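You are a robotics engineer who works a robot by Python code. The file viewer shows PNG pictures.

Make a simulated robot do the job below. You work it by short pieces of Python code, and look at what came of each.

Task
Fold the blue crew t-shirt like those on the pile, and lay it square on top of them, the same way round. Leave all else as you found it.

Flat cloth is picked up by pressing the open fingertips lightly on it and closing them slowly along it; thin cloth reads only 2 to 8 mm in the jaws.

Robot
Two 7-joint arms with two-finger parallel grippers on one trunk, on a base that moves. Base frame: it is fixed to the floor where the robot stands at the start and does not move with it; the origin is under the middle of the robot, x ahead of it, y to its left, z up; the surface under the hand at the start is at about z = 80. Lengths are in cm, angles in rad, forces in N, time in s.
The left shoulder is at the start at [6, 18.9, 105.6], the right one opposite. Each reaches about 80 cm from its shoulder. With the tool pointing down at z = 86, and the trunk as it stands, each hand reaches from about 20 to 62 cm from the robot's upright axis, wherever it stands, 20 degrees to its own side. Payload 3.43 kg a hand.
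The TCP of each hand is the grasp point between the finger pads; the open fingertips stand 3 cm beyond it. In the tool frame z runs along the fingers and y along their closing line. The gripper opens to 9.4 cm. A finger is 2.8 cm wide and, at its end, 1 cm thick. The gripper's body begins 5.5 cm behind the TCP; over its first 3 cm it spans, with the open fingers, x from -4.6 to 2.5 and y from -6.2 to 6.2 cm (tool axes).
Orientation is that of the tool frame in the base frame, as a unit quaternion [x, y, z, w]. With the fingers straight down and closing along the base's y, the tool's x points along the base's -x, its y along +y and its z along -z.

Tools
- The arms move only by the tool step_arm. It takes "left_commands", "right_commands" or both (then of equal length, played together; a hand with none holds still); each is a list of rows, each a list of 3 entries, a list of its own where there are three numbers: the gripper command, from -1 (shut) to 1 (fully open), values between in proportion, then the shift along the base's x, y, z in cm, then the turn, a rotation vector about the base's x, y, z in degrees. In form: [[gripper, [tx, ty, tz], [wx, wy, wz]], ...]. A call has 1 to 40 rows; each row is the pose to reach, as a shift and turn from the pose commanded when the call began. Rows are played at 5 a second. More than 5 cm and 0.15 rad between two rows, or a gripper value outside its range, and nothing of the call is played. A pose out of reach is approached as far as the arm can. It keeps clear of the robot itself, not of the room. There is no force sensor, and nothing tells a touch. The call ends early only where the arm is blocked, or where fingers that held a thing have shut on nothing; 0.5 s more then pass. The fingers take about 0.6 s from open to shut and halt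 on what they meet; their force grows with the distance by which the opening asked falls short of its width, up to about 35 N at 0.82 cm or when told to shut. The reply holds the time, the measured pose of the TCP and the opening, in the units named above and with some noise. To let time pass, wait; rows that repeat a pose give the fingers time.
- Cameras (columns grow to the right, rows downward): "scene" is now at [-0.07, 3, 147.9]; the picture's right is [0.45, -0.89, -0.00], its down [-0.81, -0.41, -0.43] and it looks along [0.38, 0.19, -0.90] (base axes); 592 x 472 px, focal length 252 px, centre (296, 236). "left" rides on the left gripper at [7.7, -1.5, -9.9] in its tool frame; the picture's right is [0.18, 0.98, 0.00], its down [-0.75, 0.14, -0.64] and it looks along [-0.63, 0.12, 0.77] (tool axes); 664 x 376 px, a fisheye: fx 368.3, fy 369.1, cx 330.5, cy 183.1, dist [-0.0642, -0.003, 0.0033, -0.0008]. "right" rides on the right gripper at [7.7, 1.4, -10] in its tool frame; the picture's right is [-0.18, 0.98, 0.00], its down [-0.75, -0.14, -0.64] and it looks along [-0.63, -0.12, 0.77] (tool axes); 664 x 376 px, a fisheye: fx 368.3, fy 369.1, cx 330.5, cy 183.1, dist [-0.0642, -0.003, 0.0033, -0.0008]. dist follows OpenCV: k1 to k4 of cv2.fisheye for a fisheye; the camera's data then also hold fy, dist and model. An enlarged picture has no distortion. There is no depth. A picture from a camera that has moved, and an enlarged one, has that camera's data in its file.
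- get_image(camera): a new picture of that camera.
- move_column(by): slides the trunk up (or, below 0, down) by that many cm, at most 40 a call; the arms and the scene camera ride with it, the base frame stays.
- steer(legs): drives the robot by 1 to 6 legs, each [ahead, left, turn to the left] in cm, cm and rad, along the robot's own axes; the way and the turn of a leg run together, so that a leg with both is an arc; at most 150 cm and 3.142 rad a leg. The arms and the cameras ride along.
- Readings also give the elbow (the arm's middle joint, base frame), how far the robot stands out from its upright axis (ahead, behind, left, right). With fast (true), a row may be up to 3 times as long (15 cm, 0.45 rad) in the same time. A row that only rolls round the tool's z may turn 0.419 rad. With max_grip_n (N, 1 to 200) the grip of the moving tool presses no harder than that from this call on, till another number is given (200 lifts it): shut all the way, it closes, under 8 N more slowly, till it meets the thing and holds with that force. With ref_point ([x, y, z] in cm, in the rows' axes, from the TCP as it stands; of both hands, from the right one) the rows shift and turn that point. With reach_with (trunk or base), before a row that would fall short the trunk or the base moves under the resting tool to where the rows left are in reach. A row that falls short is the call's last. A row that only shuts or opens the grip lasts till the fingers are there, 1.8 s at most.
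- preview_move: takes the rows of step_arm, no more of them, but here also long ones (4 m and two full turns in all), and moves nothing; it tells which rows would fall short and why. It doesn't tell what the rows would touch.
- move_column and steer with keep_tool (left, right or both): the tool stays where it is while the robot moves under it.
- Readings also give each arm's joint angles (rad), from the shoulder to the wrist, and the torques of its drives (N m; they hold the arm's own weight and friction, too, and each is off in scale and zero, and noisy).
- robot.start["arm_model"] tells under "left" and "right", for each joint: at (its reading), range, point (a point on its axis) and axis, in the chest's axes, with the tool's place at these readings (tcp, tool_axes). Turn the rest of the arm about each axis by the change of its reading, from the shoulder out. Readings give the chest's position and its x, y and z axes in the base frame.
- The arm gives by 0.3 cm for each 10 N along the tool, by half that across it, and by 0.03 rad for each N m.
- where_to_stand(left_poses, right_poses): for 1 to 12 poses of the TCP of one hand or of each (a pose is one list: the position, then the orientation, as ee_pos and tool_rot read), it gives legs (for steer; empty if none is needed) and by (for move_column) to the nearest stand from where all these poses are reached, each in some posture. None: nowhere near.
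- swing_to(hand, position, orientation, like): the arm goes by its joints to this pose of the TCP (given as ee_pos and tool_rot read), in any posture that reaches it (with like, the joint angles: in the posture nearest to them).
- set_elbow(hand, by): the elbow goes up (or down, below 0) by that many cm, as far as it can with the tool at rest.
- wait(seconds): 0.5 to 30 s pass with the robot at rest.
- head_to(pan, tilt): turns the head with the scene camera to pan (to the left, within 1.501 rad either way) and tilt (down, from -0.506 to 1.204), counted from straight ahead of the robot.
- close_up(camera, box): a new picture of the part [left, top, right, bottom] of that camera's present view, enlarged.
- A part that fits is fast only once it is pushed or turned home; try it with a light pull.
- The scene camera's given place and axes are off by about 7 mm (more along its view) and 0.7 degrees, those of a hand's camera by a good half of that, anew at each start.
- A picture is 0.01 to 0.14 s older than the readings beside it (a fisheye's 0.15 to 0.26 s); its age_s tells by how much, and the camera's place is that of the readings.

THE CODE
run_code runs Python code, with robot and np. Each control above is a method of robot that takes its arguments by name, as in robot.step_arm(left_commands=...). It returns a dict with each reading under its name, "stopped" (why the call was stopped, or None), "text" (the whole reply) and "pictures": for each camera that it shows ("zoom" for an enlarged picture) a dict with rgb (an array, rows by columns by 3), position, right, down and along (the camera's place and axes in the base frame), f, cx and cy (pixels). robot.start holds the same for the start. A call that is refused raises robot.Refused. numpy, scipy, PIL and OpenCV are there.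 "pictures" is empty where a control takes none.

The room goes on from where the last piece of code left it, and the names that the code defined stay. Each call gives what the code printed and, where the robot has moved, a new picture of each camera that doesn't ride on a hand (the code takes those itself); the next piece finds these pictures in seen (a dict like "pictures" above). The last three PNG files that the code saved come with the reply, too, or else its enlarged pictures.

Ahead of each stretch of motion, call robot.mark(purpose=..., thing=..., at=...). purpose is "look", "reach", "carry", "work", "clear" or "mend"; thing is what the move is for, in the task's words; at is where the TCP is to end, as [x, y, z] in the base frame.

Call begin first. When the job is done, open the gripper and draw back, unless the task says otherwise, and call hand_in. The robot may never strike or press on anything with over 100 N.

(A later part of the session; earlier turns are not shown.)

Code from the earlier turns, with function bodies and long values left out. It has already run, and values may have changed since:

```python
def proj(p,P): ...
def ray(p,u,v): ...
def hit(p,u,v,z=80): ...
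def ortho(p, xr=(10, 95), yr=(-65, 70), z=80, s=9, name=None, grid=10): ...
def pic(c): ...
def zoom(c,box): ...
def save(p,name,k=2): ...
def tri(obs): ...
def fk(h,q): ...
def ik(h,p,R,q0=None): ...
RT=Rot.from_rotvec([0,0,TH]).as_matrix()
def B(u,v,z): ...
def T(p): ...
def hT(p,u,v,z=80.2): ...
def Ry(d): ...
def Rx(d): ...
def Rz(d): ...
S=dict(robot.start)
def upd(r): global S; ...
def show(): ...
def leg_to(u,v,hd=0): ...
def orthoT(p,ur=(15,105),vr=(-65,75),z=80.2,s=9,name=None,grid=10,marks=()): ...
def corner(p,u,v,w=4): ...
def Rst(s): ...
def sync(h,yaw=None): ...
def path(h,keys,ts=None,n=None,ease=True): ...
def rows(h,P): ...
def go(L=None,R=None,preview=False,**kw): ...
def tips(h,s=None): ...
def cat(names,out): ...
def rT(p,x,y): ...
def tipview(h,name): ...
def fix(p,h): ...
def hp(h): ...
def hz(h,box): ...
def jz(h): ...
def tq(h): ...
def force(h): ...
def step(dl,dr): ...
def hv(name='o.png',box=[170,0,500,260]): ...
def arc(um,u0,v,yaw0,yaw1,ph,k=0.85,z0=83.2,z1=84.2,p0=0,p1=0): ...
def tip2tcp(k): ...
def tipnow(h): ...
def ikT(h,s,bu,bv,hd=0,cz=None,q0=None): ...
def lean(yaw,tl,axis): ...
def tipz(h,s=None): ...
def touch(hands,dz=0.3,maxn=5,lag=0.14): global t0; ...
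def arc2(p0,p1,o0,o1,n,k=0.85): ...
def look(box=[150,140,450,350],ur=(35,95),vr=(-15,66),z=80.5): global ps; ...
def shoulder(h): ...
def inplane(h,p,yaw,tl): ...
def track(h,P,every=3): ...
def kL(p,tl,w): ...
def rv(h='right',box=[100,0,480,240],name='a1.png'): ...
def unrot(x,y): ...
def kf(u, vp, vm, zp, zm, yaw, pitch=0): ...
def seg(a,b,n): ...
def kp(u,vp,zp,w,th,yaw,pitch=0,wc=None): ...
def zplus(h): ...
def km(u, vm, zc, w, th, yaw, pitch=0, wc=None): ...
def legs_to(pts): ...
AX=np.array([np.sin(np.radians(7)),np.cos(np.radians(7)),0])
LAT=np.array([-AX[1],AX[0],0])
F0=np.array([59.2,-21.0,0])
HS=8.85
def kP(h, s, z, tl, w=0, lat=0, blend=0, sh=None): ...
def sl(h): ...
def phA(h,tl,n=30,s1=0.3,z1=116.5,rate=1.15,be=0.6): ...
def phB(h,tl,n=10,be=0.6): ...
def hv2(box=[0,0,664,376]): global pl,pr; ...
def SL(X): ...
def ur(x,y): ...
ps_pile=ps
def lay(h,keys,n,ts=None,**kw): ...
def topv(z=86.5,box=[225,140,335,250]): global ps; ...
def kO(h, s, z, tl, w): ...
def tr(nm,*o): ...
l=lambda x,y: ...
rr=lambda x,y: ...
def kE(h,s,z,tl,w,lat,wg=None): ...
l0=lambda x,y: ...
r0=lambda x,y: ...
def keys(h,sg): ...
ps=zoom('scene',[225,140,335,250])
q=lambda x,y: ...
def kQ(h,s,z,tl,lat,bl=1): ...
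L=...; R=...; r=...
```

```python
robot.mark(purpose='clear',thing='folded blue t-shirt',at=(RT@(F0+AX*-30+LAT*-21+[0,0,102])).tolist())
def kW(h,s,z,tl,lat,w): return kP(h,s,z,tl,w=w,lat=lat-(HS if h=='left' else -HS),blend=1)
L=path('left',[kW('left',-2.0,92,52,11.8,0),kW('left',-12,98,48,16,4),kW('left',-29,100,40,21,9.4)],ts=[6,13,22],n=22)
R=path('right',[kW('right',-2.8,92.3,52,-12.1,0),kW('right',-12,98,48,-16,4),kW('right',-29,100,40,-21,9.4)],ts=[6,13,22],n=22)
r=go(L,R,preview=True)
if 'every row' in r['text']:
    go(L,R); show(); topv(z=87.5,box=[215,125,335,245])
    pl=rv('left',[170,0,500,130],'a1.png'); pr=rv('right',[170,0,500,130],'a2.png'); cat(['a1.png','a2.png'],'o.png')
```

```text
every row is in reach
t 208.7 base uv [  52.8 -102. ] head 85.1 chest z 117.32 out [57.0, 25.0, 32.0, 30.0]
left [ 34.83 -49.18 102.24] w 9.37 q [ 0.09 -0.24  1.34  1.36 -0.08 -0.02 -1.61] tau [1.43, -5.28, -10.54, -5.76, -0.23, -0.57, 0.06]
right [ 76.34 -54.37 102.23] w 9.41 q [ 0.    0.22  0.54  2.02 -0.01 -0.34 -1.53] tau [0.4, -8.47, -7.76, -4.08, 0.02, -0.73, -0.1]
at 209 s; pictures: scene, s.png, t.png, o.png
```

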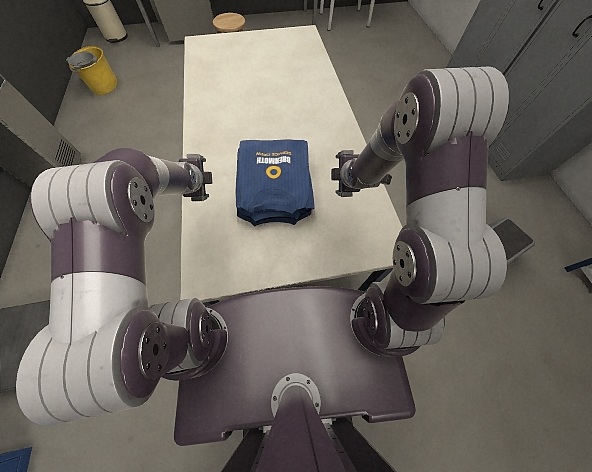

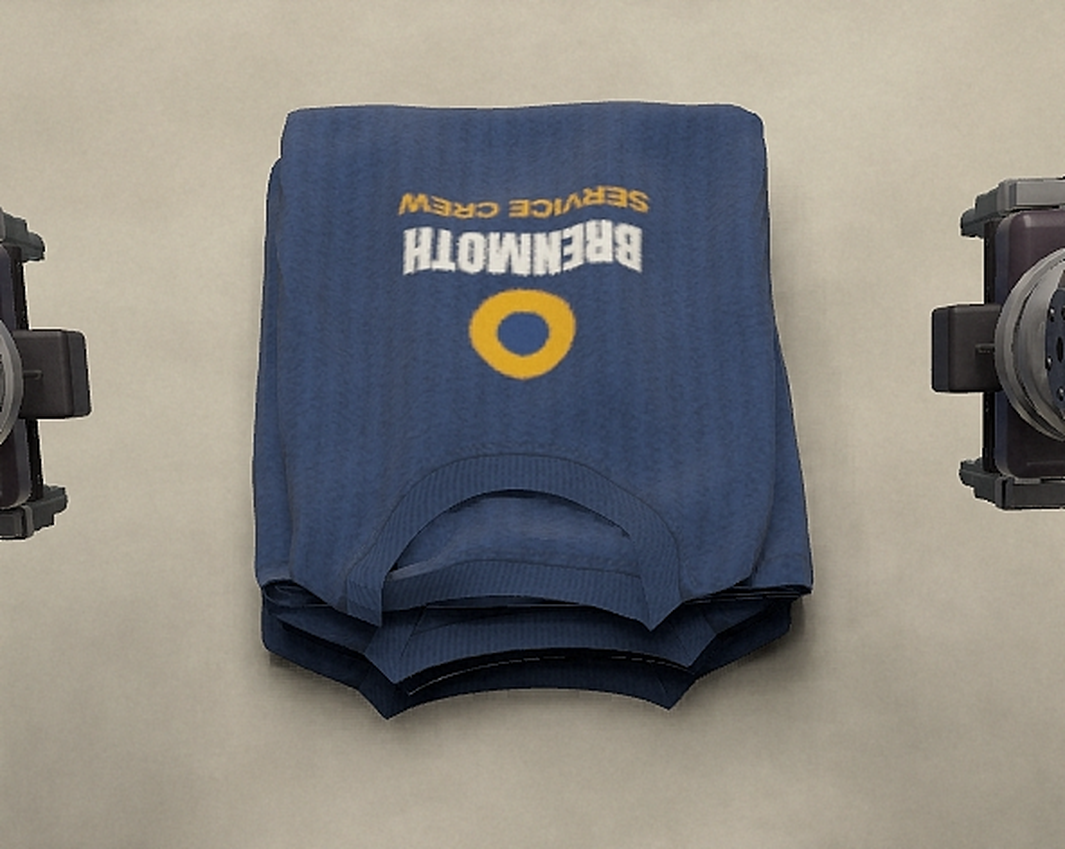

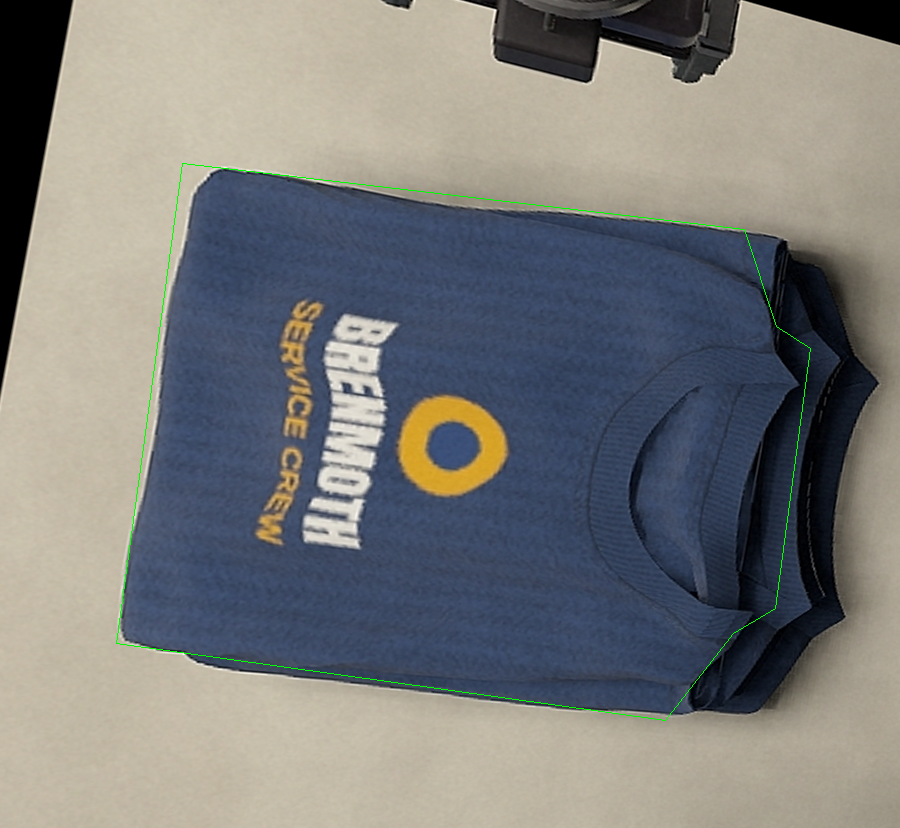

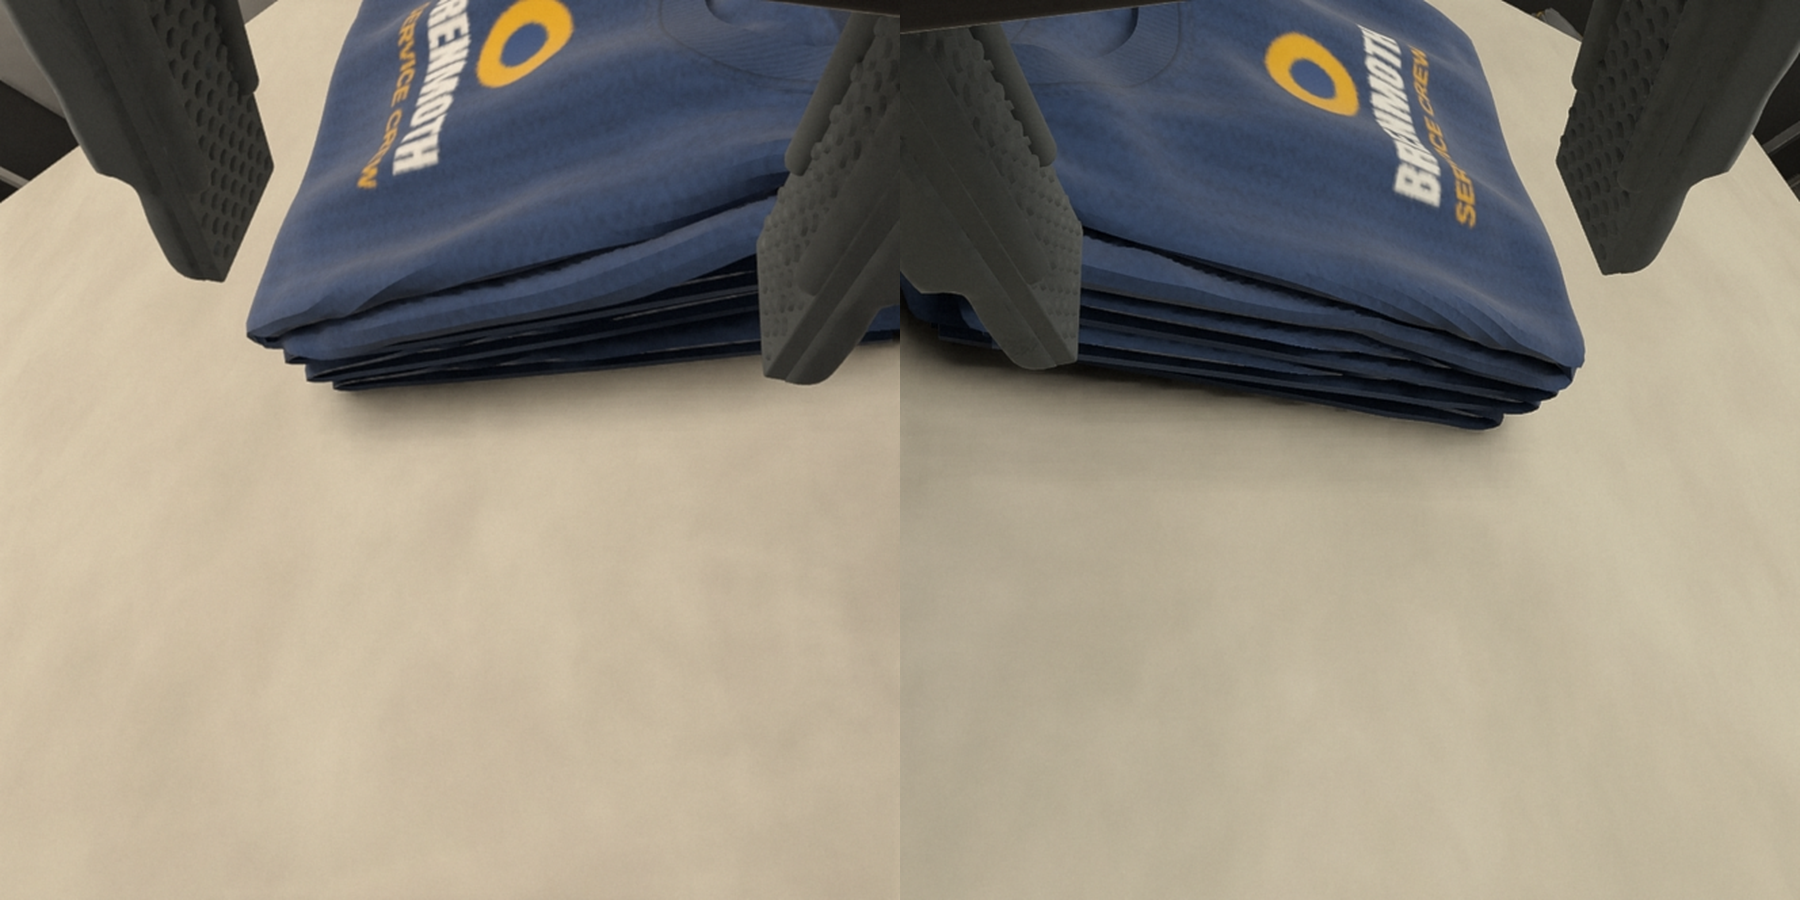

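```python
q=lambda x,y:(ps,x/1.8,y/1.8)
tr('far L',q(286,120),l(247,330)); tr('far R',q(763,122),rr(684,360))
tr('H',q(404,274),l(439,166)); tr('B',q(642,271),rr(495,193))
print('pile tips now',[SL(hit(ps,x/1.8,y/1.8,81.1)) for x,y in [(387,718),(669,709)]],'before',[SL(hit(ps_pile,x/1.8,y/1.8,81.1)) for x,y in [(377,748),(589,741)]])
print('hem corners',[SL(hit(ps,x/1.8,y/1.8,86.7)) for x,y in [(256,580),(811,590)]],'collar tips',[SL(hit(ps,x/1.8,y/1.8,86.7)) for x,y in [(381,626),(651,629)]])
```

```text
far L [-0.2 12.9 87.5] [0.14, 0.14]
far R [ -4.3 -13.6  89.9] [0.08, 0.08]
H [-12.5   6.1  87.6] [0.39, 0.39]
B [-14.2  -6.4  89.5] [0.05, 0.05]
pile tips now [array([-35.4,   7.7,  81.1]), array([-35.7,  -6.6,  81.1])] before [array([-35.1,   7.8,  81.1]), array([-35.5,  -6.5,  81.1])]
hem corners [array([-30.4,  13.4,  86.7]), array([-32.6, -13.7,  86.7])] collar tips [array([-33.4,   7.2,  86.7]), array([-34.4,  -5.8,  86.7])]
at 209 s; pictures: none, as the robot has not moved
```

Request:
hand_in()

```text
Handed in.
```

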